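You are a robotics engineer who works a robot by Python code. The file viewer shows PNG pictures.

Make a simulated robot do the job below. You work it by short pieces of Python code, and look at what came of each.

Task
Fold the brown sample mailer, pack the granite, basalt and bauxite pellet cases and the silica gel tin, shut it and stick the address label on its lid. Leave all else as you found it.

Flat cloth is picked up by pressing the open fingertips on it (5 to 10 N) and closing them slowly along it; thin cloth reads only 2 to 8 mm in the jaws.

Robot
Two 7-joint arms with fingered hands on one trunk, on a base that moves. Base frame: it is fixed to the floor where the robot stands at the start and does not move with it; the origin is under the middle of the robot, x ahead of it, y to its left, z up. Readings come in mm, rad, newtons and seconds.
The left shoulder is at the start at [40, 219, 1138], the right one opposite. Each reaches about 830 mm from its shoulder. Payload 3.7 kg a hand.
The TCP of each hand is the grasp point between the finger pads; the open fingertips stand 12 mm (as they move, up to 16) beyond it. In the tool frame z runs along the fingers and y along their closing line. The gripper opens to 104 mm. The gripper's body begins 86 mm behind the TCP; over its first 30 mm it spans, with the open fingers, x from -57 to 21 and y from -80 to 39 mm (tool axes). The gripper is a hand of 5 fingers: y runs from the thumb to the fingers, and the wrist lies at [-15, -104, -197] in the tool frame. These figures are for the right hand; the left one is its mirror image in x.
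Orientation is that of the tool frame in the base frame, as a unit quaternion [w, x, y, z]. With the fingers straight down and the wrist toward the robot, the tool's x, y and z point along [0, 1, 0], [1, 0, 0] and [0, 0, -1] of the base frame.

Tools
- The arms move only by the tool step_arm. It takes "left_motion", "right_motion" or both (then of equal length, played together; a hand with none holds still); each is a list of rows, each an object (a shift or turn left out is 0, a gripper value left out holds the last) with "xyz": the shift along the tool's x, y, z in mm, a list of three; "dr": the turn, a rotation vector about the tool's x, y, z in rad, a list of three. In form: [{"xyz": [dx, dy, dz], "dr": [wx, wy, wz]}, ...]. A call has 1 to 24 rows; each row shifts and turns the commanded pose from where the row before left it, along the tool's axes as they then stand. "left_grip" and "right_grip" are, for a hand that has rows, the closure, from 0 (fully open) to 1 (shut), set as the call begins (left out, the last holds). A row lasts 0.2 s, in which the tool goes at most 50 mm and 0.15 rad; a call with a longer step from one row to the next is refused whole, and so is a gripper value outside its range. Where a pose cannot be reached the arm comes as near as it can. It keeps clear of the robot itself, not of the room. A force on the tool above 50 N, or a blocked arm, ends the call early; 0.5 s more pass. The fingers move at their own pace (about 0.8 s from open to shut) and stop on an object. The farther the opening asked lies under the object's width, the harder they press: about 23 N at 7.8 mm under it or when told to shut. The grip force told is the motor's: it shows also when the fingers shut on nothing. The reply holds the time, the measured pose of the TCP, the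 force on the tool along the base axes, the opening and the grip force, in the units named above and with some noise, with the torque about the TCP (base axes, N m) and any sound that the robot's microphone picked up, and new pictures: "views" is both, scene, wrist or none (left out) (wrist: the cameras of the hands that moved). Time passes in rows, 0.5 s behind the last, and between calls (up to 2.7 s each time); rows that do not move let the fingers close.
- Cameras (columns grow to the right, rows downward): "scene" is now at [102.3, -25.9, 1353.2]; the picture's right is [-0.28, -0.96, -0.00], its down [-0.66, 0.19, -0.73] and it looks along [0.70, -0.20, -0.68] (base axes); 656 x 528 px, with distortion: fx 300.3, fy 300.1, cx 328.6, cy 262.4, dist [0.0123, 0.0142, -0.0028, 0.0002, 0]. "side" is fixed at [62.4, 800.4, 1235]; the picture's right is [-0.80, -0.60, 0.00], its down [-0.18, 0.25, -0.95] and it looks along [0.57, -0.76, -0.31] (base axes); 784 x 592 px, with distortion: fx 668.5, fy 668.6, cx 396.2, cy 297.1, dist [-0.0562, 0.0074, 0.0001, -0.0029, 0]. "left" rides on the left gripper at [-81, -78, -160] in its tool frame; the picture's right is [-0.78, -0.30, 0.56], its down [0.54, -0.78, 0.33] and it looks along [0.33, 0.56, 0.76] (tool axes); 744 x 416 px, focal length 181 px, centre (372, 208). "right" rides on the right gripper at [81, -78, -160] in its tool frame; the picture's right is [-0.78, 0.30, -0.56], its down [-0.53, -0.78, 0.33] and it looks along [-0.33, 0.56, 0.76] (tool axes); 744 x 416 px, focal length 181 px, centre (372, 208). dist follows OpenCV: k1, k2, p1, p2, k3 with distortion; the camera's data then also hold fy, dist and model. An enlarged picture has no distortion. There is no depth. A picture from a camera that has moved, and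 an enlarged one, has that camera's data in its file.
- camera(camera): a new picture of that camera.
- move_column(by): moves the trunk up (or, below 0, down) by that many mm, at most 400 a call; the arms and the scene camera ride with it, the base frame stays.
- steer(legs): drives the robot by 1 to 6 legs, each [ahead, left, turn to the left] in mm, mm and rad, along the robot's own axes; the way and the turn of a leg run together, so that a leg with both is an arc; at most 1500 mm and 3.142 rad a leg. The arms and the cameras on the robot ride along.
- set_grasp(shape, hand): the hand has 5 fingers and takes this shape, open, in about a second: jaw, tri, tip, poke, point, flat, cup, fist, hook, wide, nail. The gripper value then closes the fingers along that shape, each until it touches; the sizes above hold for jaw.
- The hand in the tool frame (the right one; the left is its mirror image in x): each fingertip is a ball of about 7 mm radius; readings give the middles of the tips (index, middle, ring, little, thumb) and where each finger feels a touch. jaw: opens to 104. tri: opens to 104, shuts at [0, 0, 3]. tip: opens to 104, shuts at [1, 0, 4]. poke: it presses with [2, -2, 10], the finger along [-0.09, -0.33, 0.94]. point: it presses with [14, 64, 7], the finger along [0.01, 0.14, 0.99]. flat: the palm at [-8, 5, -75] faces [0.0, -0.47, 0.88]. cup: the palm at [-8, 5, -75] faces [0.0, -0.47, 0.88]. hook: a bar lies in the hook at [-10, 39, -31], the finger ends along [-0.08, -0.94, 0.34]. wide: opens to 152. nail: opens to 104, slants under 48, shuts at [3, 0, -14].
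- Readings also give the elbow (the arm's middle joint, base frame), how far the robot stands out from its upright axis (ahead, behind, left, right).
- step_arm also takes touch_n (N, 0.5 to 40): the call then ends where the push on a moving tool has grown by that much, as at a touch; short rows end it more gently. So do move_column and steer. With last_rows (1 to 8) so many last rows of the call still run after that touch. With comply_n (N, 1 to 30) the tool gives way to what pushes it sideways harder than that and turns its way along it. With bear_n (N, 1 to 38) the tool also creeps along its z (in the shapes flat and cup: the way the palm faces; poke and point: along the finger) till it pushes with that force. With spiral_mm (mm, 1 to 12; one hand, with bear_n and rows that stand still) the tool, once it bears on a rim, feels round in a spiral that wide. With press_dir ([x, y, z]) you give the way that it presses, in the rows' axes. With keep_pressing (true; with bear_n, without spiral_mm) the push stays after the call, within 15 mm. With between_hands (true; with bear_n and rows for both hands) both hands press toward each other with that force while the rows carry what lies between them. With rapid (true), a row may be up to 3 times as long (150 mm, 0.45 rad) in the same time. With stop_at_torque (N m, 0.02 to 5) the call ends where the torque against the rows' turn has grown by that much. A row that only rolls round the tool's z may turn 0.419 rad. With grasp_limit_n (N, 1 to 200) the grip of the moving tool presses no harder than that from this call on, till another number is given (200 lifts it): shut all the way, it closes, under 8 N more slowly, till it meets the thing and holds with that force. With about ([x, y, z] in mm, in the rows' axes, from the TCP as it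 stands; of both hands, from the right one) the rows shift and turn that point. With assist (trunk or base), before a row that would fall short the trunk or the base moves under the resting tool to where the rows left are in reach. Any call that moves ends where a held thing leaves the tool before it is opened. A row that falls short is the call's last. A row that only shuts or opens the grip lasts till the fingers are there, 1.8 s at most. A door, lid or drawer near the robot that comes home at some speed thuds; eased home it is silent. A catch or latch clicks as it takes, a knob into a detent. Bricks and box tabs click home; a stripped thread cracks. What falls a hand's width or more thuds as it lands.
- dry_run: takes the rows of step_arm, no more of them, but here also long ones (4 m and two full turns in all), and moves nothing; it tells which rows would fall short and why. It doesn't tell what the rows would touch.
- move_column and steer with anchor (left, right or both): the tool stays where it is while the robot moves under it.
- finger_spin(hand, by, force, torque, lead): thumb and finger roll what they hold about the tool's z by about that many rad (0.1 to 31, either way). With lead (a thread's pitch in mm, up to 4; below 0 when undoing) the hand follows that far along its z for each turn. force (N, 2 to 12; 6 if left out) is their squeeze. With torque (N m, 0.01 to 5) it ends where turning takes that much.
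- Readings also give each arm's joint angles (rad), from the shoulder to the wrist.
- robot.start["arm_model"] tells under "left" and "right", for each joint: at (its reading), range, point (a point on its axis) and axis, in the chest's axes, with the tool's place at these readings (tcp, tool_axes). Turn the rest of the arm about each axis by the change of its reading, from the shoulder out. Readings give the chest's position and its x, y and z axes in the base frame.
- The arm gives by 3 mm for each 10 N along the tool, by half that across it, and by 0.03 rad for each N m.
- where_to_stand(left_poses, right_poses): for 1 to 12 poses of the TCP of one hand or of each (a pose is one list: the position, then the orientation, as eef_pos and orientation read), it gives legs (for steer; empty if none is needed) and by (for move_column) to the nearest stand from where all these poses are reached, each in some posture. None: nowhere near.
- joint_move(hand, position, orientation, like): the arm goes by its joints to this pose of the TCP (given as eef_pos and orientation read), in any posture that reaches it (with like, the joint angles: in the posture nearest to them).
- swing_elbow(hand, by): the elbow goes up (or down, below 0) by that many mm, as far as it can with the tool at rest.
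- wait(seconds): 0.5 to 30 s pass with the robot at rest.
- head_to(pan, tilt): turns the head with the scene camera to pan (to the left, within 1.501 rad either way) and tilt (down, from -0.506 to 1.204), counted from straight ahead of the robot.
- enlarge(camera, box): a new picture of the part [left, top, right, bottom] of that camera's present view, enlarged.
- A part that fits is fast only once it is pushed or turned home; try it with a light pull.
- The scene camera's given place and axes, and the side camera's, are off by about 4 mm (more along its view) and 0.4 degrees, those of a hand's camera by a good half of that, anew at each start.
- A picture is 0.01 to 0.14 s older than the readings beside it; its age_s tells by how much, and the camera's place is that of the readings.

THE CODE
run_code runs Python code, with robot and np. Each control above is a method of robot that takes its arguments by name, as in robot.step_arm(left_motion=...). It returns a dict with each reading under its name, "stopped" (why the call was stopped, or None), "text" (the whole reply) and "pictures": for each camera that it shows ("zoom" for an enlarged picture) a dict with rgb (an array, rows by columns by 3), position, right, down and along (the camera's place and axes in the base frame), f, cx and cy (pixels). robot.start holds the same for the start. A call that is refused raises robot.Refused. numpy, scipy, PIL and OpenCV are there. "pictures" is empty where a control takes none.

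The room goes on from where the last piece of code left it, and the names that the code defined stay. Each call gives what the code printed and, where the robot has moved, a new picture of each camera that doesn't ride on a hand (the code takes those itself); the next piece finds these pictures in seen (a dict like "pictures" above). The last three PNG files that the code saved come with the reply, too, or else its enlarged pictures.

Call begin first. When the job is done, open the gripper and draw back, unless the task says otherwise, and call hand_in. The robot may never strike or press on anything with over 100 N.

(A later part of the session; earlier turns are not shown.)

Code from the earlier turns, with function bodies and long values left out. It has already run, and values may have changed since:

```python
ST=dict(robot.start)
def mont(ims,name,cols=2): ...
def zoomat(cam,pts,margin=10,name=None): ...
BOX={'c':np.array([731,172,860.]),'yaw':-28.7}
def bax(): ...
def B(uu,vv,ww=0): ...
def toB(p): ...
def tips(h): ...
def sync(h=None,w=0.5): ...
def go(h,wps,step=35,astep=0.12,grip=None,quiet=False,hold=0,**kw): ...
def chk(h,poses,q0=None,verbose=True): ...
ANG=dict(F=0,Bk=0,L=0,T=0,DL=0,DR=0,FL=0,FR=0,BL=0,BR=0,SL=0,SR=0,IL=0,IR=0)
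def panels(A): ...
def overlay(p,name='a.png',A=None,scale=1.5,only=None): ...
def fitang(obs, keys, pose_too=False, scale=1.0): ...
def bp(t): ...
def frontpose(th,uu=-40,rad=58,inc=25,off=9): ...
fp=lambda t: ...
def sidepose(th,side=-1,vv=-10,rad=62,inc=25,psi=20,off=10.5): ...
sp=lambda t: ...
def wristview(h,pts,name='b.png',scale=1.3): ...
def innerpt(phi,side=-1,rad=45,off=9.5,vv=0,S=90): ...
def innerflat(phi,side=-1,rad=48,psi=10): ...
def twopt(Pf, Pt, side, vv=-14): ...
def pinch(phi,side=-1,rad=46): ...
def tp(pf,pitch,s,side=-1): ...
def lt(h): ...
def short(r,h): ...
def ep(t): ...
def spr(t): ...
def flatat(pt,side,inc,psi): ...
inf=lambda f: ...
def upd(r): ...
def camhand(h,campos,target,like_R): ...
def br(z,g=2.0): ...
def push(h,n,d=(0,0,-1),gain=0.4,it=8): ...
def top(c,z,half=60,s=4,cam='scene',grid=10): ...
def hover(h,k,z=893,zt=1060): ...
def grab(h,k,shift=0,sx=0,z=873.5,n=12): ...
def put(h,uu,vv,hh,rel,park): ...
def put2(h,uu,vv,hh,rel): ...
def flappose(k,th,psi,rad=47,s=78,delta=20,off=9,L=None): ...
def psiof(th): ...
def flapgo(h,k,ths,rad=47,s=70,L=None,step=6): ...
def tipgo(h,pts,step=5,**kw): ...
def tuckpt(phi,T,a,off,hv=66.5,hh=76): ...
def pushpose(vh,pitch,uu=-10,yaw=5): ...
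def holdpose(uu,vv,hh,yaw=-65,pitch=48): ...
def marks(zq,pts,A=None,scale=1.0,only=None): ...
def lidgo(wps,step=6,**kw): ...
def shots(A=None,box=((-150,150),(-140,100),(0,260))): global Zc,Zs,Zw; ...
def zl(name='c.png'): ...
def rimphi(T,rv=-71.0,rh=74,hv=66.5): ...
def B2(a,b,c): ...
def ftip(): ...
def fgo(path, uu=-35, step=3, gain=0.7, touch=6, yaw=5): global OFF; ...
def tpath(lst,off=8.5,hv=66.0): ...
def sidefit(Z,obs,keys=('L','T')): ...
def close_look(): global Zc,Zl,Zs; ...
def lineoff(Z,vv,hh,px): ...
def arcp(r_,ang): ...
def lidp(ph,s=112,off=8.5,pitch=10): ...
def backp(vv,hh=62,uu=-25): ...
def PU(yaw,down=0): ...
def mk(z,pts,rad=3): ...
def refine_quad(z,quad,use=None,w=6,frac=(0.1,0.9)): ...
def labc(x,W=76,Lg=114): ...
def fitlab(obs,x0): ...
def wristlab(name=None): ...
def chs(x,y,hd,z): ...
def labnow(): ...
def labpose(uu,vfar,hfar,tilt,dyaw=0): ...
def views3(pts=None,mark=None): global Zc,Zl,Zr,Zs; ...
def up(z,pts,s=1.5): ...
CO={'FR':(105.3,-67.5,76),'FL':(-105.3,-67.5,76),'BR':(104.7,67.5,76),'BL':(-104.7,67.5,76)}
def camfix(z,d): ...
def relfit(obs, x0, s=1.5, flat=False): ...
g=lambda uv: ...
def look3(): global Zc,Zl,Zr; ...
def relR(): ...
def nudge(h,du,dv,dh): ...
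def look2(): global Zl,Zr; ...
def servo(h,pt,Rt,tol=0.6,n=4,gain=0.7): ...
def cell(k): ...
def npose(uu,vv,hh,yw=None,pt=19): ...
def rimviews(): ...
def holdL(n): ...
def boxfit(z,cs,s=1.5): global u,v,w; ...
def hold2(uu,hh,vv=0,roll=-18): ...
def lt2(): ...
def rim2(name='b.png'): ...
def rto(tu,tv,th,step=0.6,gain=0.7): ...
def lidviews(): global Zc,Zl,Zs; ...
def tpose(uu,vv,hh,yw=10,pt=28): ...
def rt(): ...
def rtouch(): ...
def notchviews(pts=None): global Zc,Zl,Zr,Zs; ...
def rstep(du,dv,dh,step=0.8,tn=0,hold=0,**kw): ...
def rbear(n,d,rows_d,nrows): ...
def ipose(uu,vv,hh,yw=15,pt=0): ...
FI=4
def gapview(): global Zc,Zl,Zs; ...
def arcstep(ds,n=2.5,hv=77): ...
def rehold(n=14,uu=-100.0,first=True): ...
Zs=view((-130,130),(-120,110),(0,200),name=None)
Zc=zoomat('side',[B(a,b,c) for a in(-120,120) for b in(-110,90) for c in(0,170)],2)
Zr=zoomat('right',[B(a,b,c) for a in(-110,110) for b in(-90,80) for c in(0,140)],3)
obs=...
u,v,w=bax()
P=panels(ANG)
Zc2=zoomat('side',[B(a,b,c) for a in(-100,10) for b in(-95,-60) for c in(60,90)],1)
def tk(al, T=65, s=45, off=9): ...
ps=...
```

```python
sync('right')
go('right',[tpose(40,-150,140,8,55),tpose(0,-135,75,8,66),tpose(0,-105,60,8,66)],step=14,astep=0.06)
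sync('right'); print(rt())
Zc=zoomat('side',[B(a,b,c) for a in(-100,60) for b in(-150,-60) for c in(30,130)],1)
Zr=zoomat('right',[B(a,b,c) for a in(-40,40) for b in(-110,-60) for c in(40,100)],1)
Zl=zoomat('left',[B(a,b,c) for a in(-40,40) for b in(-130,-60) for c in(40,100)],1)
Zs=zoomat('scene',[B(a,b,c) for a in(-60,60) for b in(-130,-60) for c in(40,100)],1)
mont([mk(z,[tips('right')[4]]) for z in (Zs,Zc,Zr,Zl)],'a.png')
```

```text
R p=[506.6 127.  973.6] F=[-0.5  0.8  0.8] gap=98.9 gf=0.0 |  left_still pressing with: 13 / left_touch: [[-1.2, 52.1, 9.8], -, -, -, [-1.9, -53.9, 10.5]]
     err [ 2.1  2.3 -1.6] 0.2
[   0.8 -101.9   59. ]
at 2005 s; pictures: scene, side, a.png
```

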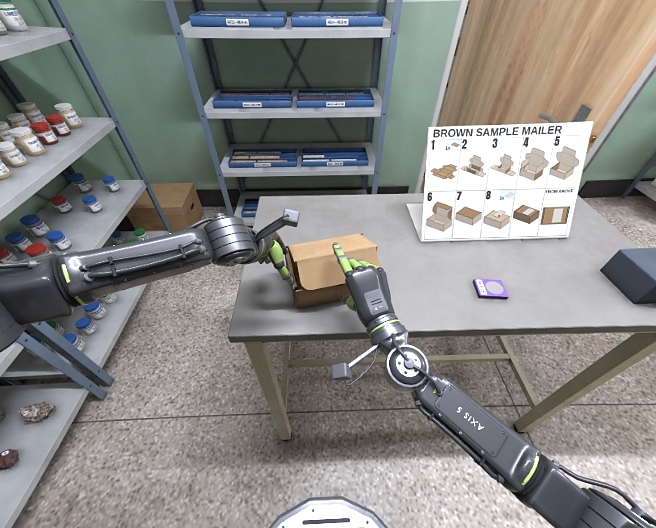

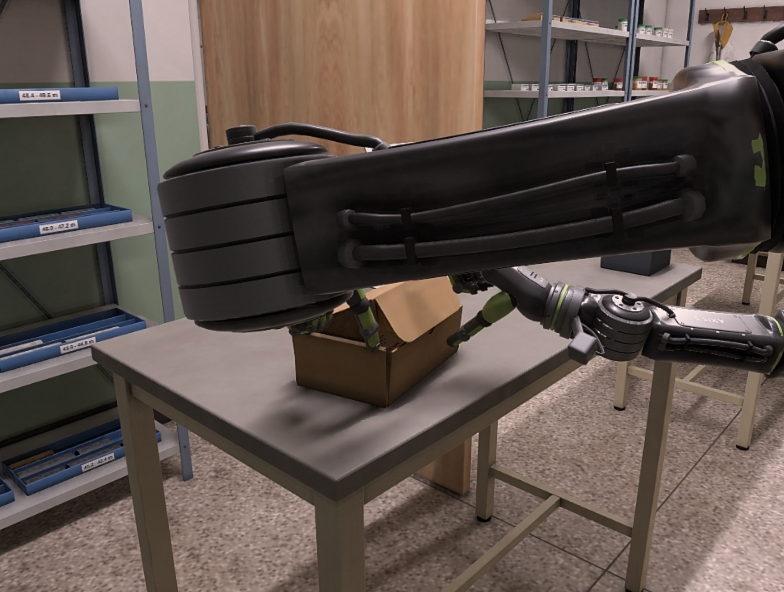

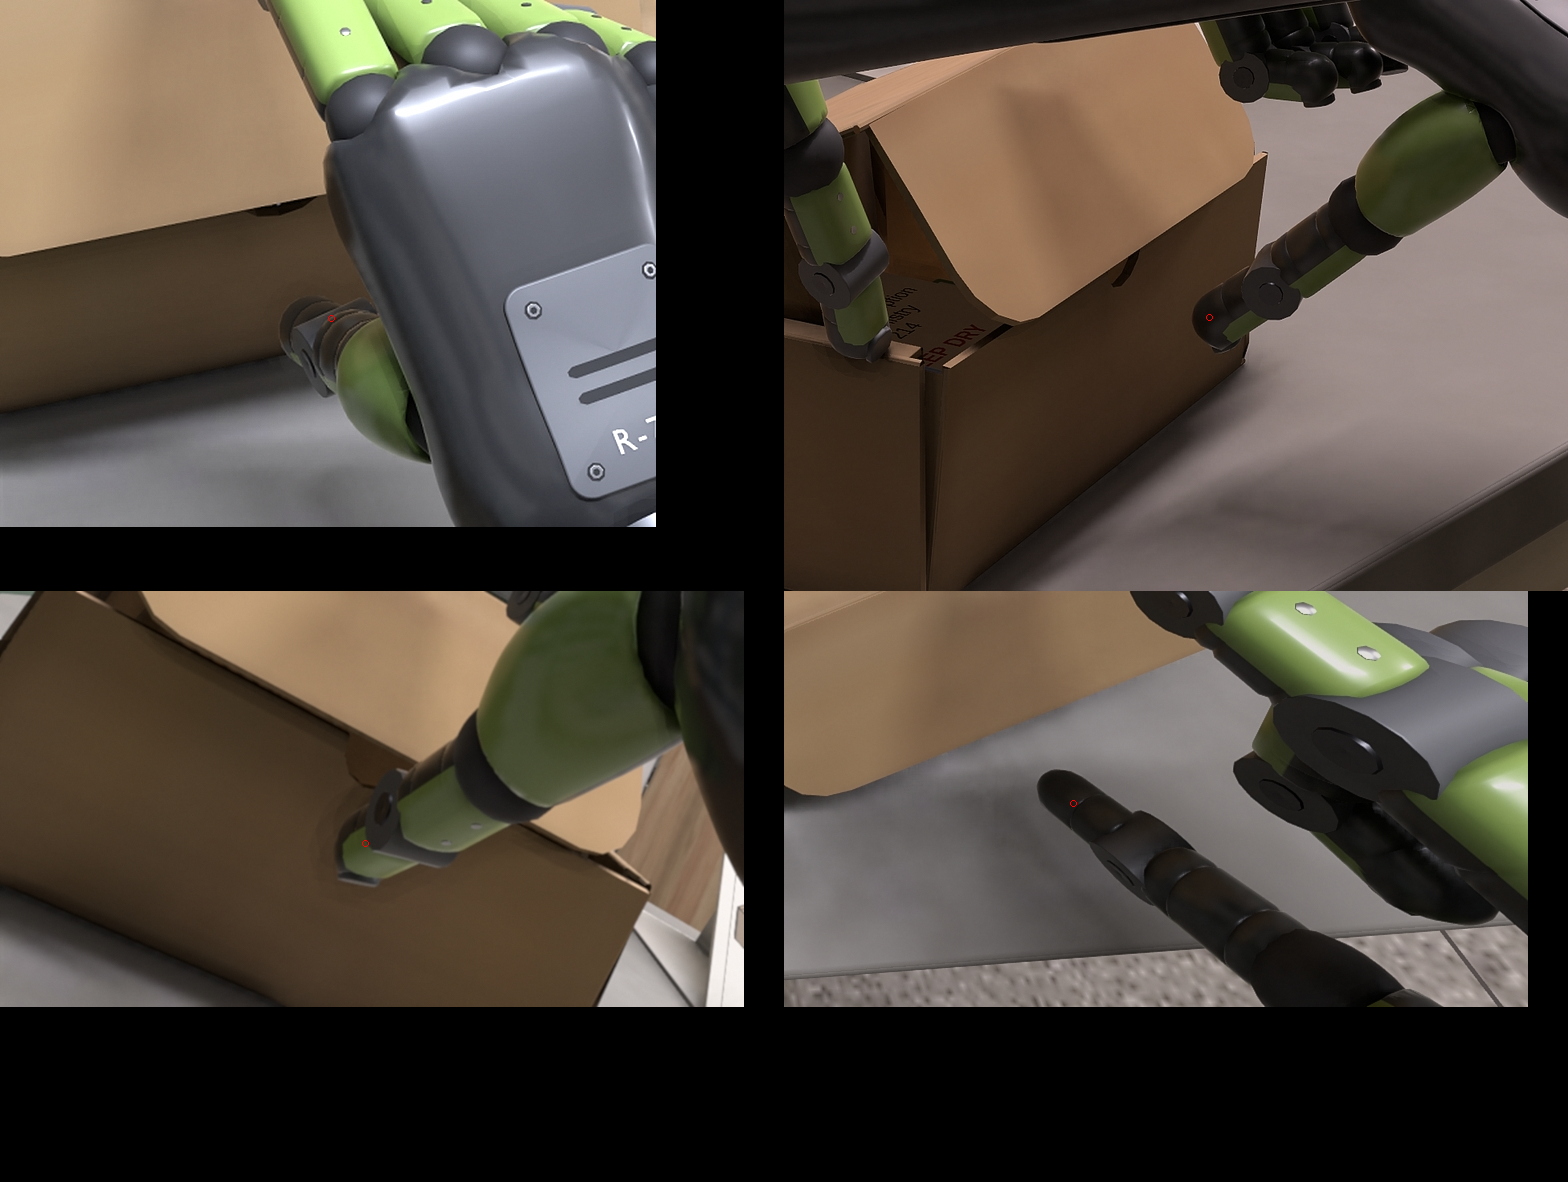

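```python
chk('right',[tpose(0,-105,60,8,82),tpose(0,-82,60,8,82),tpose(0,-80,100,8,82)])
go('right',[tpose(1,-103,61,8,82)],step=8,astep=0.04)
sync('right'); print(np.round([toB(t) for t in tips('right')],1))
rstep(0,12,0,step=2)
for k in range(8):
    rstep(0,1.8,0,step=1)
    F=np.array(ST['right_mean force'])
    if F@v<-0.7 or ST.get('right_touch') or rt()[1]>-77: break
Zc=zoomat('side',[B(a,b,c) for a in(-100,60) for b in(-150,-60) for c in(30,130)],1)
Zr=zoomat('right',[B(a,b,c) for a in(-40,40) for b in(-110,-60) for c in(40,100)],1)
Zl=zoomat('left',[B(a,b,c) for a in(-40,40) for b in(-130,-60) for c in(40,100)],1)
Zs=zoomat('scene',[B(a,b,c) for a in(-60,60) for b in(-130,-60) for c in(40,100)],1)
mont([mk(z,[tips('right')[4]]) for z in (Zs,Zc,Zr,Zl)],'a.png')
```

```text
[489. 120. 979.] e=0.000 [ 0.21  0.47 -0.84  1.71 -2.06 -0.71  2.43] elbow [  66. -137.  940.]
[512. 123. 979.] e=0.000 [ 0.27  0.43 -0.85  1.64 -2.06 -0.7   2.46] elbow [  85. -128.  941.]
[ 514.  124. 1019.] e=0.000 [ 0.26  0.42 -0.77  1.76 -1.97 -0.58  2.33] elbow [  83. -127.  939.]
R p=[489.6 121.1 981. ] F=[-0.2 -0.4 -0.4] gap=98.9 gf=0.1 |  left_still pressing with: 13 / left_touch: [[-0.4, 52.9, 9.4], -, -, -, [-2.1, -53.1, 10.0]]
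     err [-1.5  1.5  0.6] 0.2
[[   0.2  -87.5  178.5]
 [  17.2 -142.3  123.6]
 [  33.4 -148.6  121.9]
 [  45.4 -154.   121.1]
 [   2.5 -102.8   62.5]]
tip [  2.6 -90.1  61.9] F(uvh) [-0.4  0.2  0.1] touch None | holder [-103.1   52.7   80.6 -104.   -45.2   81.4] [-0.5  3.8 12.9]
tip [  4.  -88.4  61.7] F(uvh) [-0.3 -0.3 -0.1] touch None | holder [-102.3   51.5   81.7 -102.5  -46.2   82.5] [ 0.7  2.9 12. ]
tip [  3.2 -86.6  61.4] F(uvh) [-0.2 -0.1  0.2] touch None | holder [-102.8   51.6   81.6 -102.8  -46.1   82.4] [ 0.6  3.6 12. ]
tip [  2.7 -86.5  60.6] F(uvh) [ 0.5 -0.3 -0.1] touch None | holder [-102.6   51.5   81.5 -102.6  -46.1   82.6] [ 0.9  3.4 12. ]
tip [  3.3 -83.1  60.5] F(uvh) [0.2 0.1 0.3] touch None | holder [-101.7   52.7   81.5 -103.9  -46.6   82.4] [ 1.2  3.1 12.2]
tip [  2.4 -81.9  62.3] F(uvh) [ 0.  -0.1  0.2] touch None | holder [-101.7   52.3   81.3 -103.6  -47.    81.5] [ 1.3  3.5 13.2]
tip [  3.1 -81.   62.4] F(uvh) [ 0.1  0.2 -0.2] touch None | holder [-101.7   52.5   81.4 -103.5  -46.8   81.2] [ 1.7  4.2 12.4]
tip [  2.5 -77.7  58.9] F(uvh) [ 0.4 -0.3 -0. ] touch [(4, [0.5, 6.6, 0.7])] | holder [-101.9   52.4   81.6 -103.5  -46.8   81.2] [ 0.7  3.9 13. ]
at 2019 s; pictures: scene, side, a.png
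```

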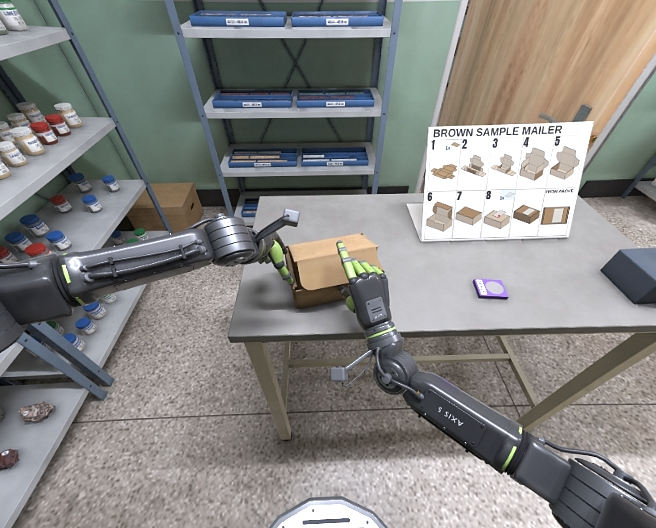

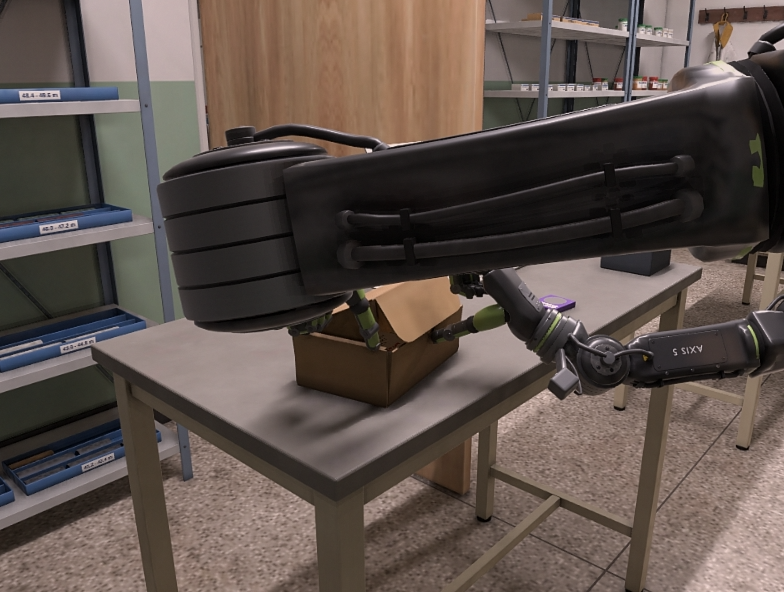

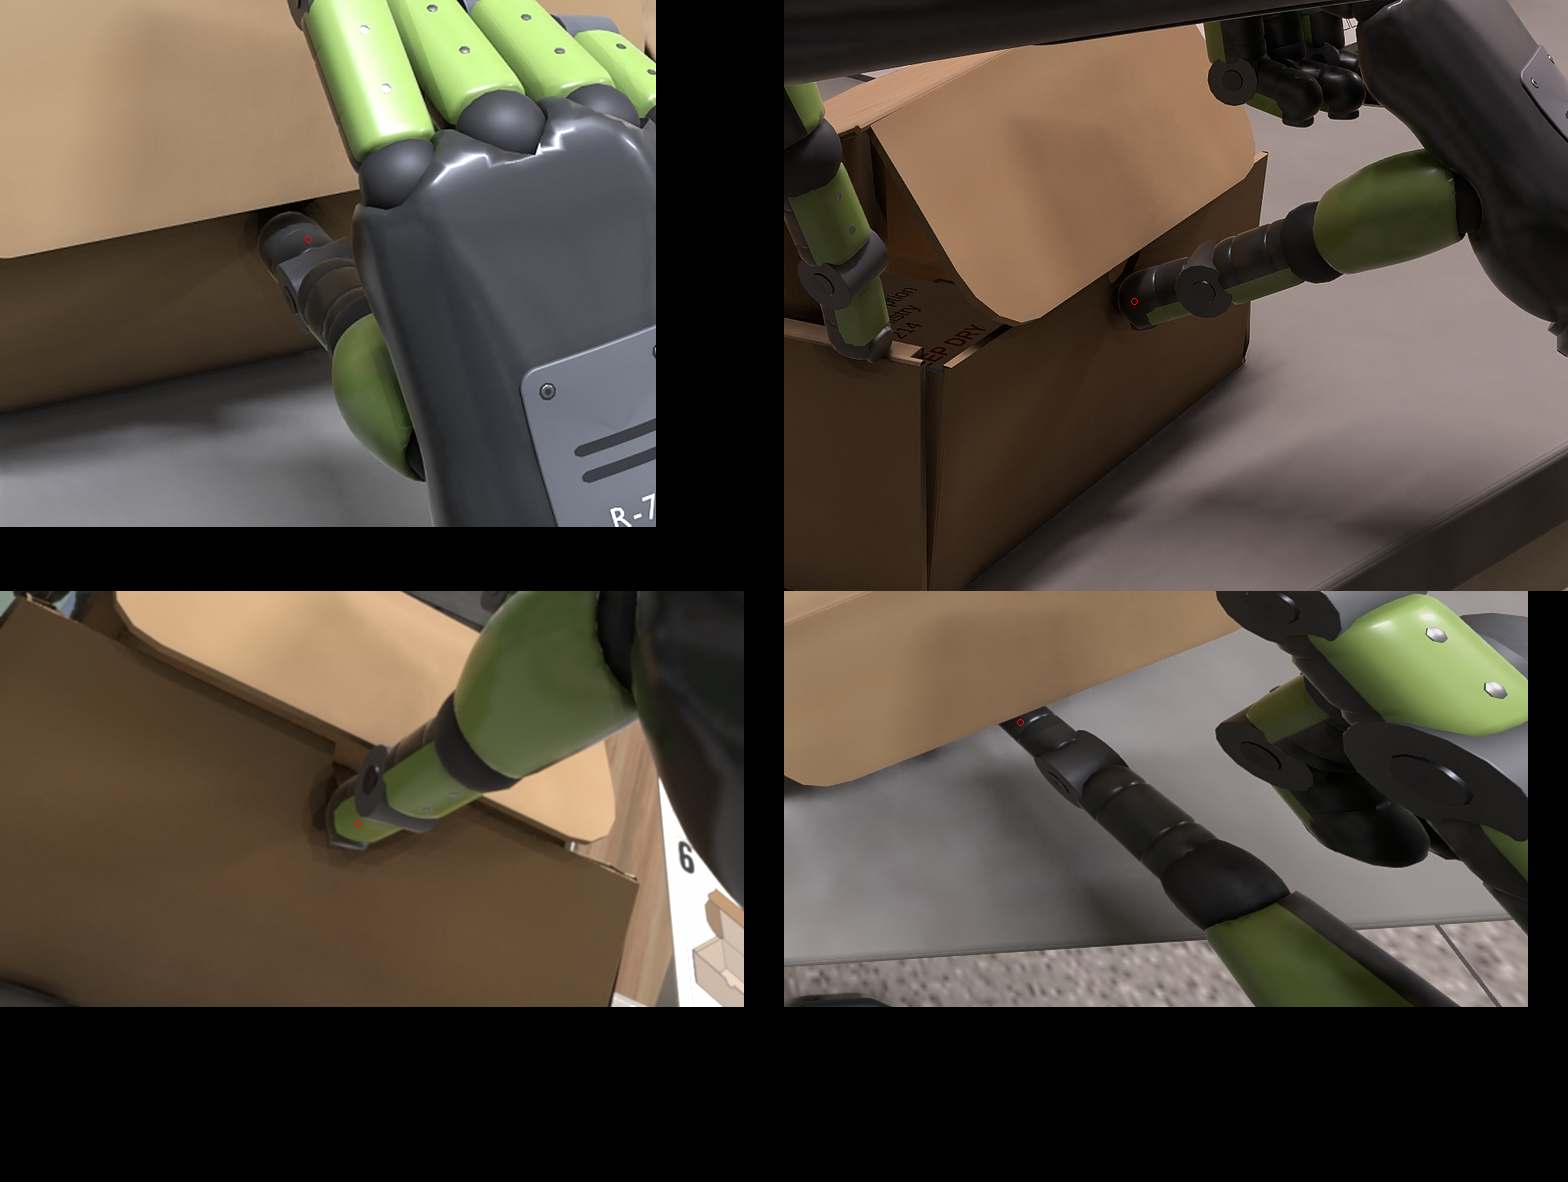

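```python
rstep(0,-0.5,7,step=1.0)
rstep(0,0.5,6,step=1.0)
rstep(0,2.5,5,step=1.0)
rstep(0,3,7,step=1.0)
def quad(vr=(-150,-20),hr=(30,170)):
    global Zs,Zc,Zr,Zl
    pts=[B(a,b,c) for a in(-100,80) for b in vr for c in hr]
    Zs,Zc,Zr,Zl=[zoomat(c,pts,1) for c in('scene','side','right','left')]
    mont([mk(z,[tips('right')[FI]]) for z in (Zs,Zc,Zr,Zl)],'a.png')
quad()
```

```text
tip [  1.4 -80.   68.7] F(uvh) [-0.   0.2  0. ] touch None | holder [-102.1   52.6   81.5 -103.7  -46.7   81.1] [ 1.5  3.7 12.6]
tip [  1.  -78.   75.7] F(uvh) [ 0.4 -0.3 -0.6] touch [(4, [2.5, 0.2, 8.1])] | holder [-102.1   49.7   81.4 -103.5  -46.9   81.3] [ 1.1  4.  12.8]
tip [  0.3 -76.1  83.4] F(uvh) [ 0.1 -0.  -0.7] touch [(4, [1.4, -3.4, 8.7])] | holder [-101.8   51.3   81.7 -103.5  -47.5   81.9] [ 1.1  3.  12.8]
tip [  2.3 -72.4  87.4] F(uvh) [-0.2 -0.3 -0.2] touch None | holder [-101.7   51.    81.6 -104.1  -47.2   82.8] [ 1.1  3.9 12.5]
at 2029 s; pictures: scene, side, a.png
```

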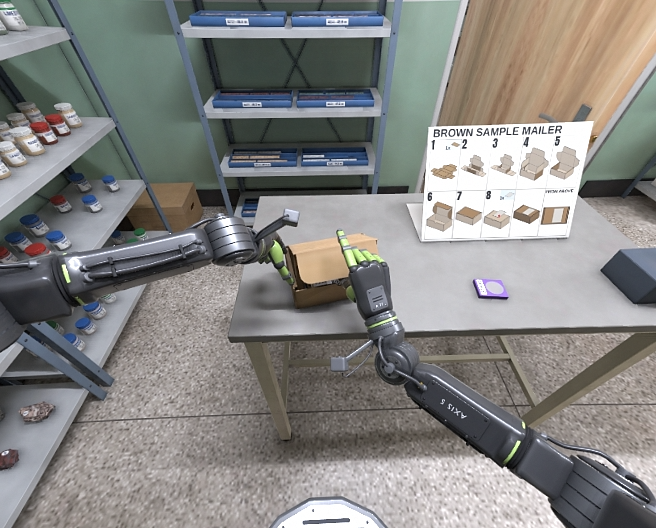

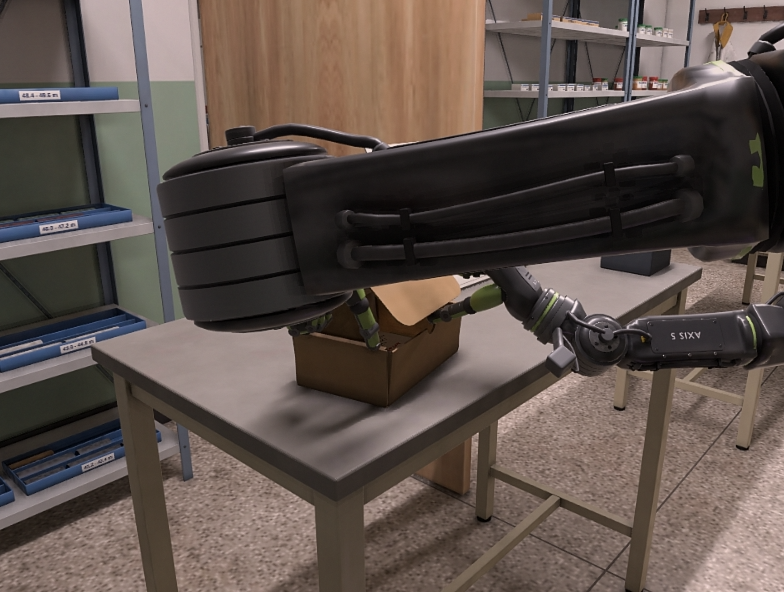

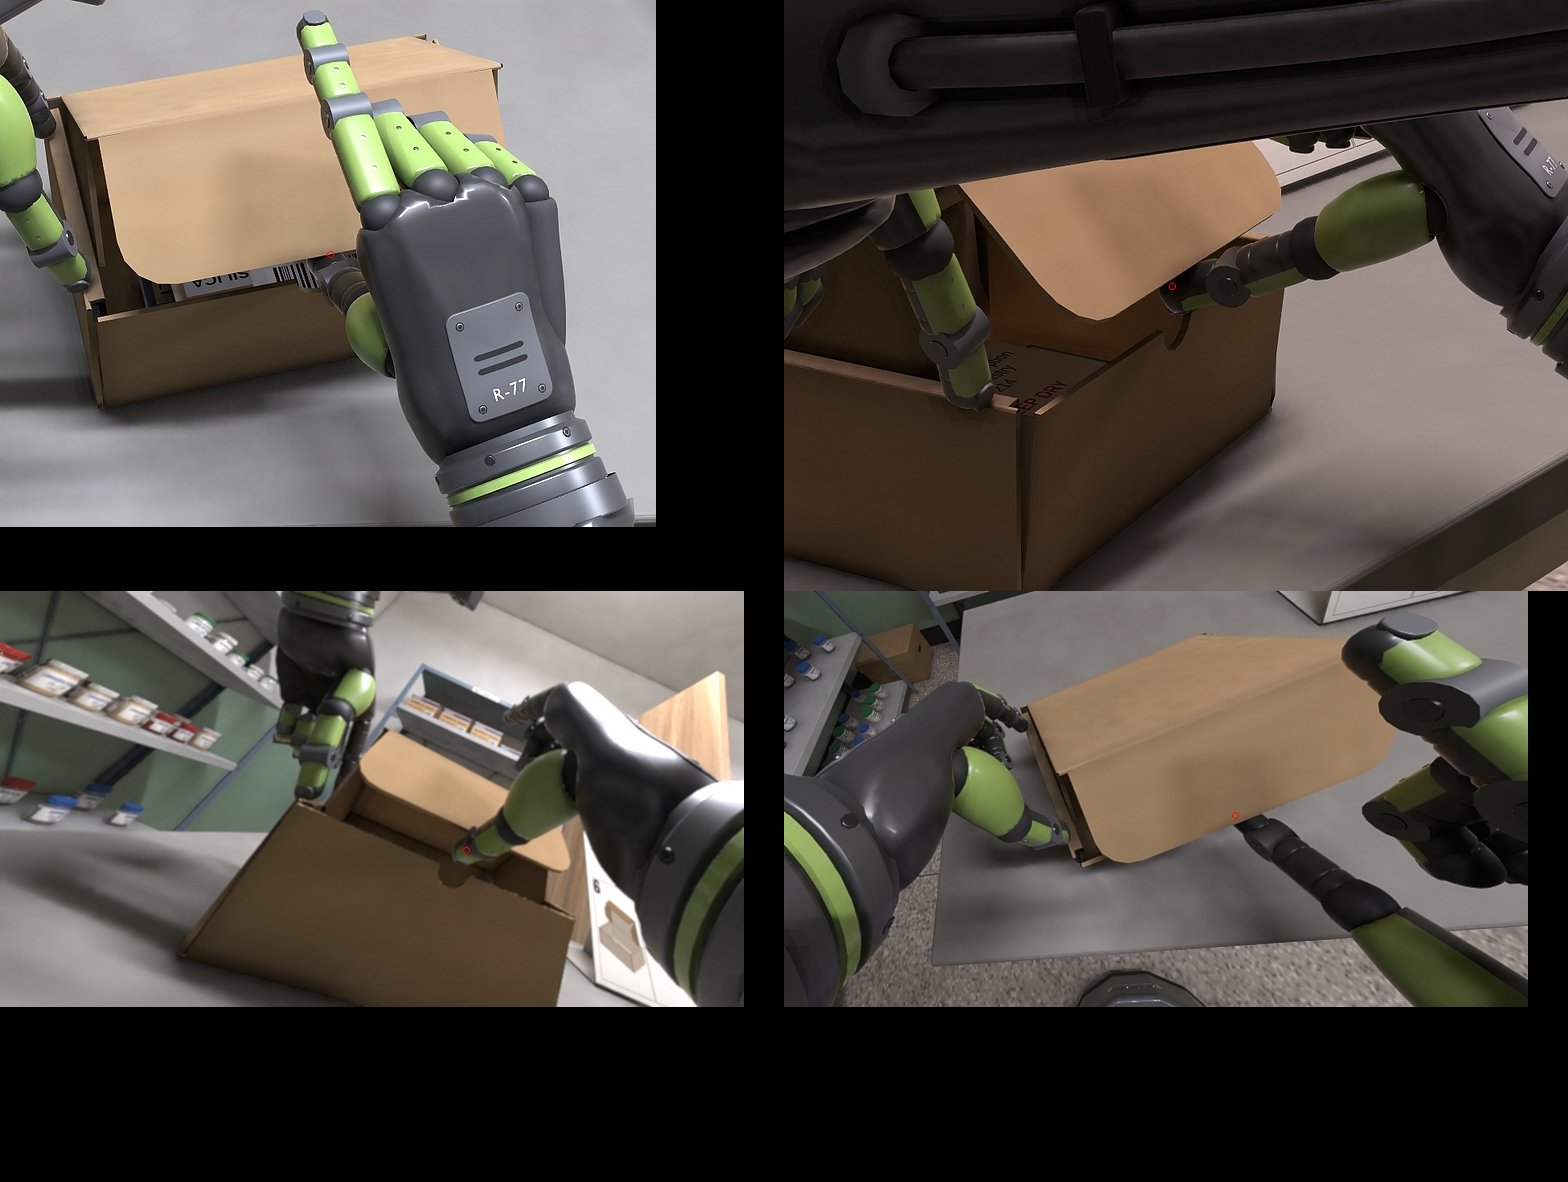

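```python
def tarc(phi,r=140,pt=82,uu=0): 
    a=np.radians(phi); return tpose(uu,73.5-r*np.cos(a),76+r*np.sin(a),8,pt)
def rinfo():
    ST.pop('right_touch',None); upd(robot.wait(seconds=0.5)); F=np.array(ST['right_mean force'])
    print('tip',rt(),'F(uvh)',np.round([F@u,F@v,F[2]],1),'touch',rtouch(),'| holder',lt2().ravel(),np.round(ST['left_mean force'],1))
go('right',[tarc(9,143),tarc(15,141),tarc(22,140)],step=2.5,quiet=True); rinfo()
go('right',[tarc(29,139),tarc(36,138)],step=3,quiet=True); rinfo()
quad((-130,80),(60,230))
```

```text
tip [  2.4 -56.9 131.4] F(uvh) [ 0.6  0.1 -0.8] touch [(4, [1.7, -13.9, 8.5])] | holder [-101.8   50.6   81.6 -103.7  -46.4   81.7] [-0.9  3.3 12.9]
tip [  3.3 -40.  160.3] F(uvh) [-0.  -0.3 -0.9] touch [(4, [1.5, -16.3, 8.8])] | holder [-101.3   50.8   80.1 -103.5  -44.2   80.7] [-1.4  4.3 13.2]
at 2041 s; pictures: scene, side, a.png
```

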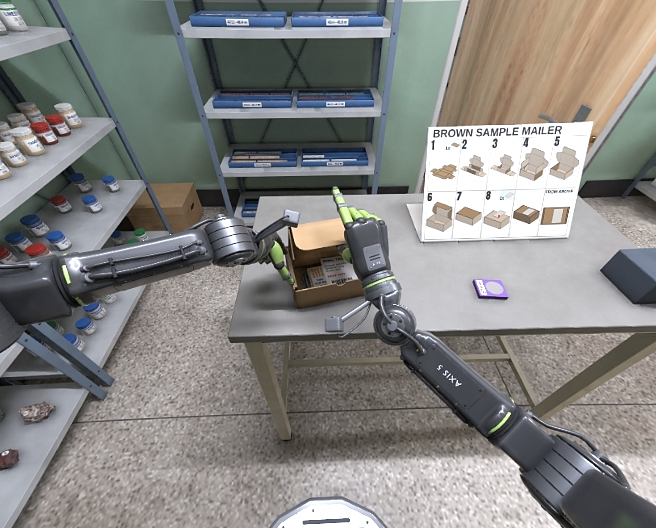

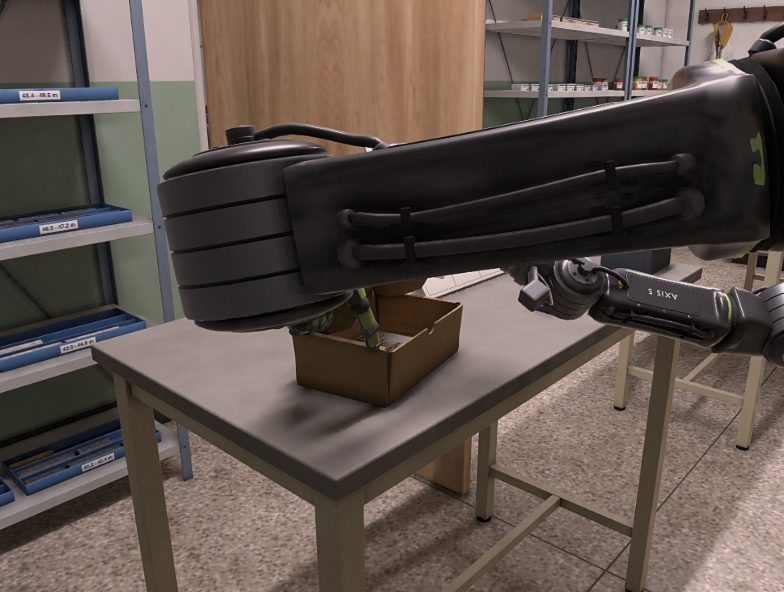

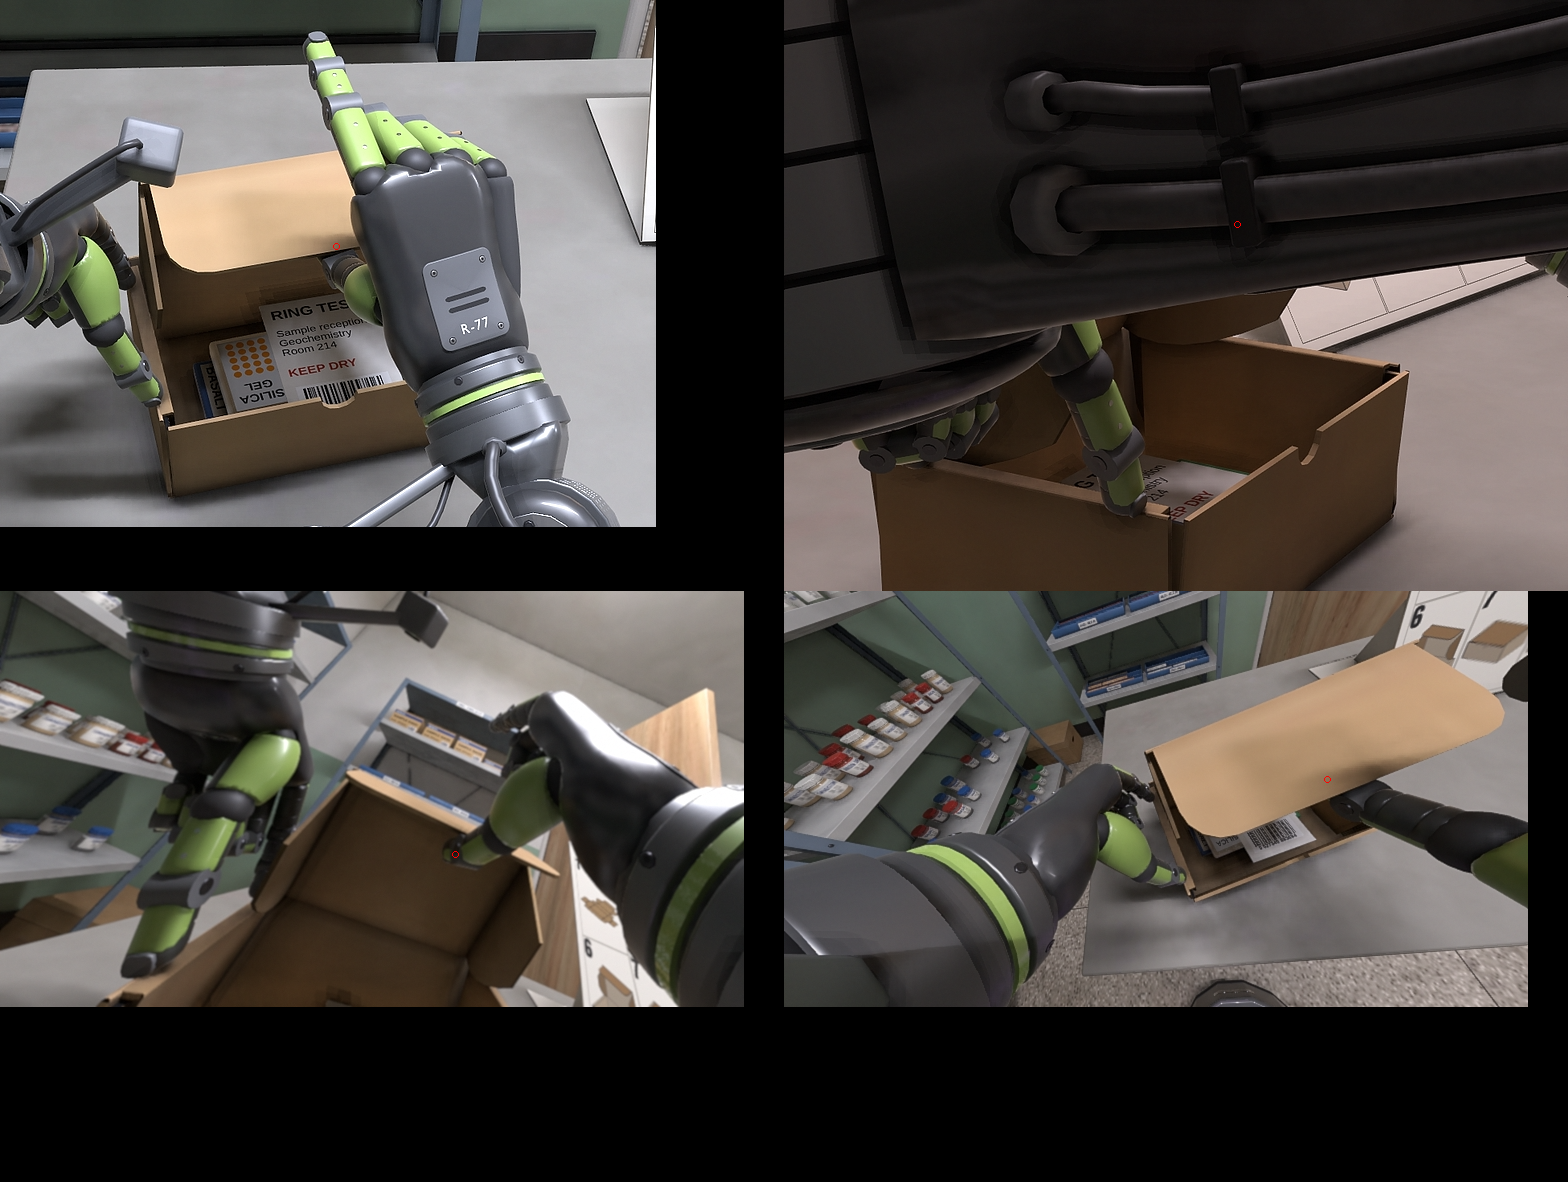

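```python
print('left cam',np.round(toB(Zl['position'])))
go('right',[tarc(44,138),tarc(52,138,80),tarc(60,138,78)],step=3.5,quiet=True); rinfo()
go('right',[tarc(70,139,76),tarc(80,140,74)],step=4,quiet=True); rinfo()
quad((-100,150),(60,250))
```

```text
left cam [-92. -76. 264.]
tip [  2.2   6.9 196.9] F(uvh) [ 0.1 -0.3 -0.7] touch [(4, [2.7, -21.1, 14.9])] | holder [-102.5   51.5   82.1 -104.5  -47.2   82.6] [-0.8  3.5 13.1]
tip [  2.7  50.7 215.5] F(uvh) [-0.5 -0.3 -1.1] touch [(4, [-0.7, 2.8, 6.4])] | holder [-103.    51.    81.6 -103.3  -46.3   82.7] [-0.1  3.  13.2]
at 2055 s; pictures: scene, side, a.png
```

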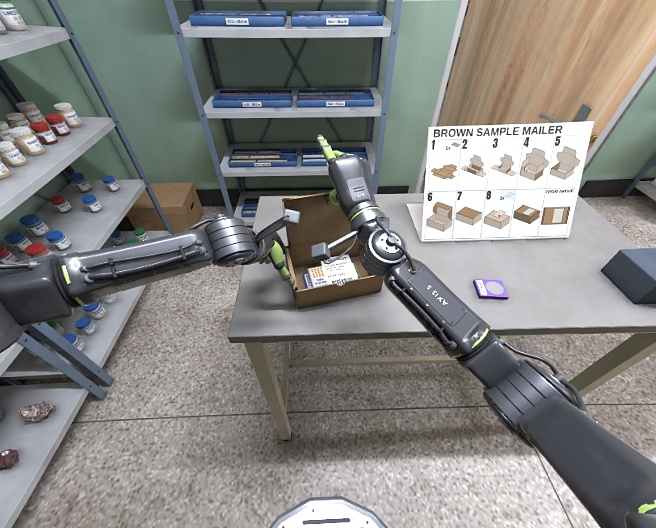

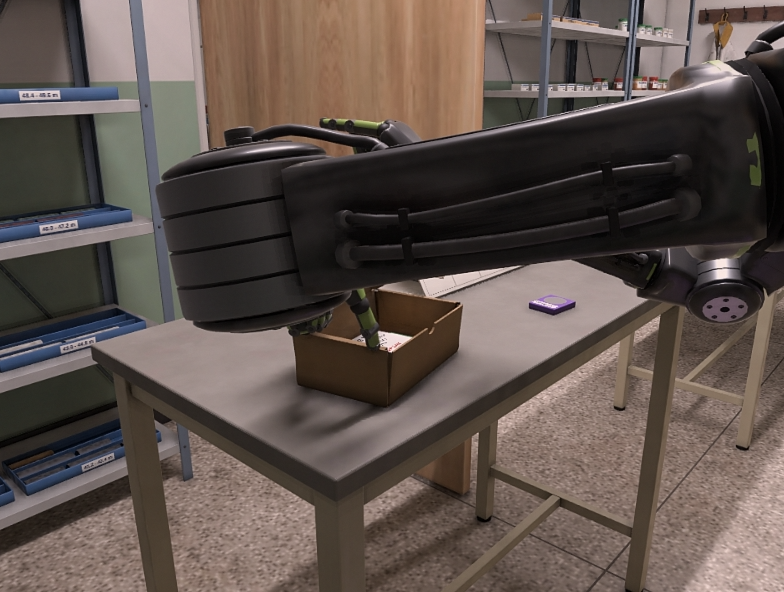

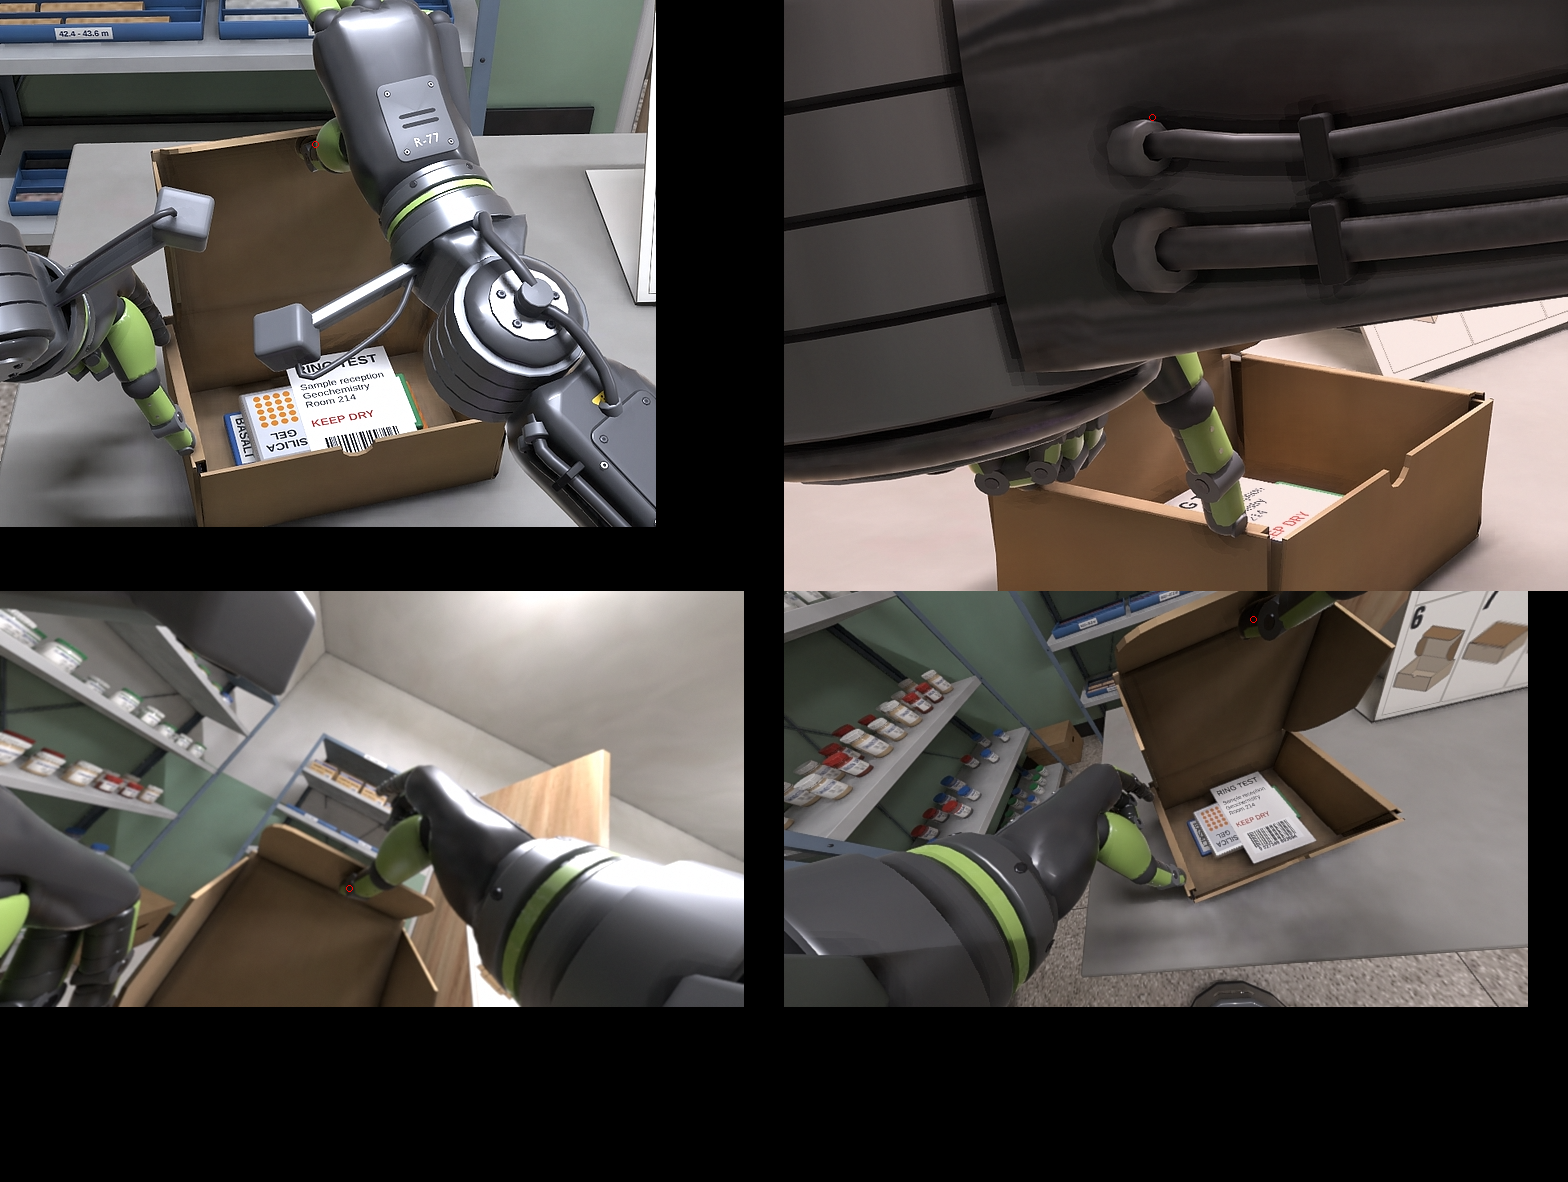

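```python
print('right cam',np.round(toB(Zr['position'])))
chk('right',[tarc(82,138,74,40),tarc(100,136,68,40),tarc(120,132,60,40),tarc(140,128,52,40)])
go('right',[tarc(80,137,74,20),tarc(82,137,73,42)],step=3,quiet=True); rinfo()
go('right',[tarc(91,137,70,42),tarc(100,136,67,42),tarc(110,134,63,42)],step=4,quiet=True); rinfo()
quad((-100,200),(60,250)); print('right cam',np.round(toB(Zr['position'])))
```

```text
right cam [ -54. -119.  239.]
[ 660.  105. 1131.] e=0.001 [ 0.7   0.3  -0.63  1.51 -1.05 -0.24  1.6 ] elbow [ 206. -101. 1000.]
[ 708.  112. 1126.] e=0.000 [ 0.9   0.29 -0.78  1.29 -0.85 -0.26  1.56] elbow [ 246.  -99. 1043.]
[ 758.  120. 1103.] e=0.000 [ 1.08  0.21 -0.92  0.98 -0.69 -0.2   1.54] elbow [ 280.  -75. 1087.]
[ 796.  126. 1066.] e=0.000 [ 1.22  0.02 -0.91  0.52 -0.68 -0.02  1.52] elbow [ 305.  -19. 1124.]
tip [ 43.6  56.8 215.3] F(uvh) [-0.2 -0.6 -1.1] touch [(4, [0.9, 4.1, 6.7])] | holder [-102.8   51.5   82.4 -104.4  -47.6   82.5] [-0.4  3.5 13.1]
tip [ 43.8 120.7 204.9] F(uvh) [-0.7 -1.4 -0.5] touch [(4, [0.0, 6.8, 3.3])] | holder [-103.4   52.3   80.3 -104.7  -44.4   81.8] [-1.6  4.2 13.1]
right cam [-15. -42. 259.]
at 2070 s; pictures: scene, side, a.png
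```

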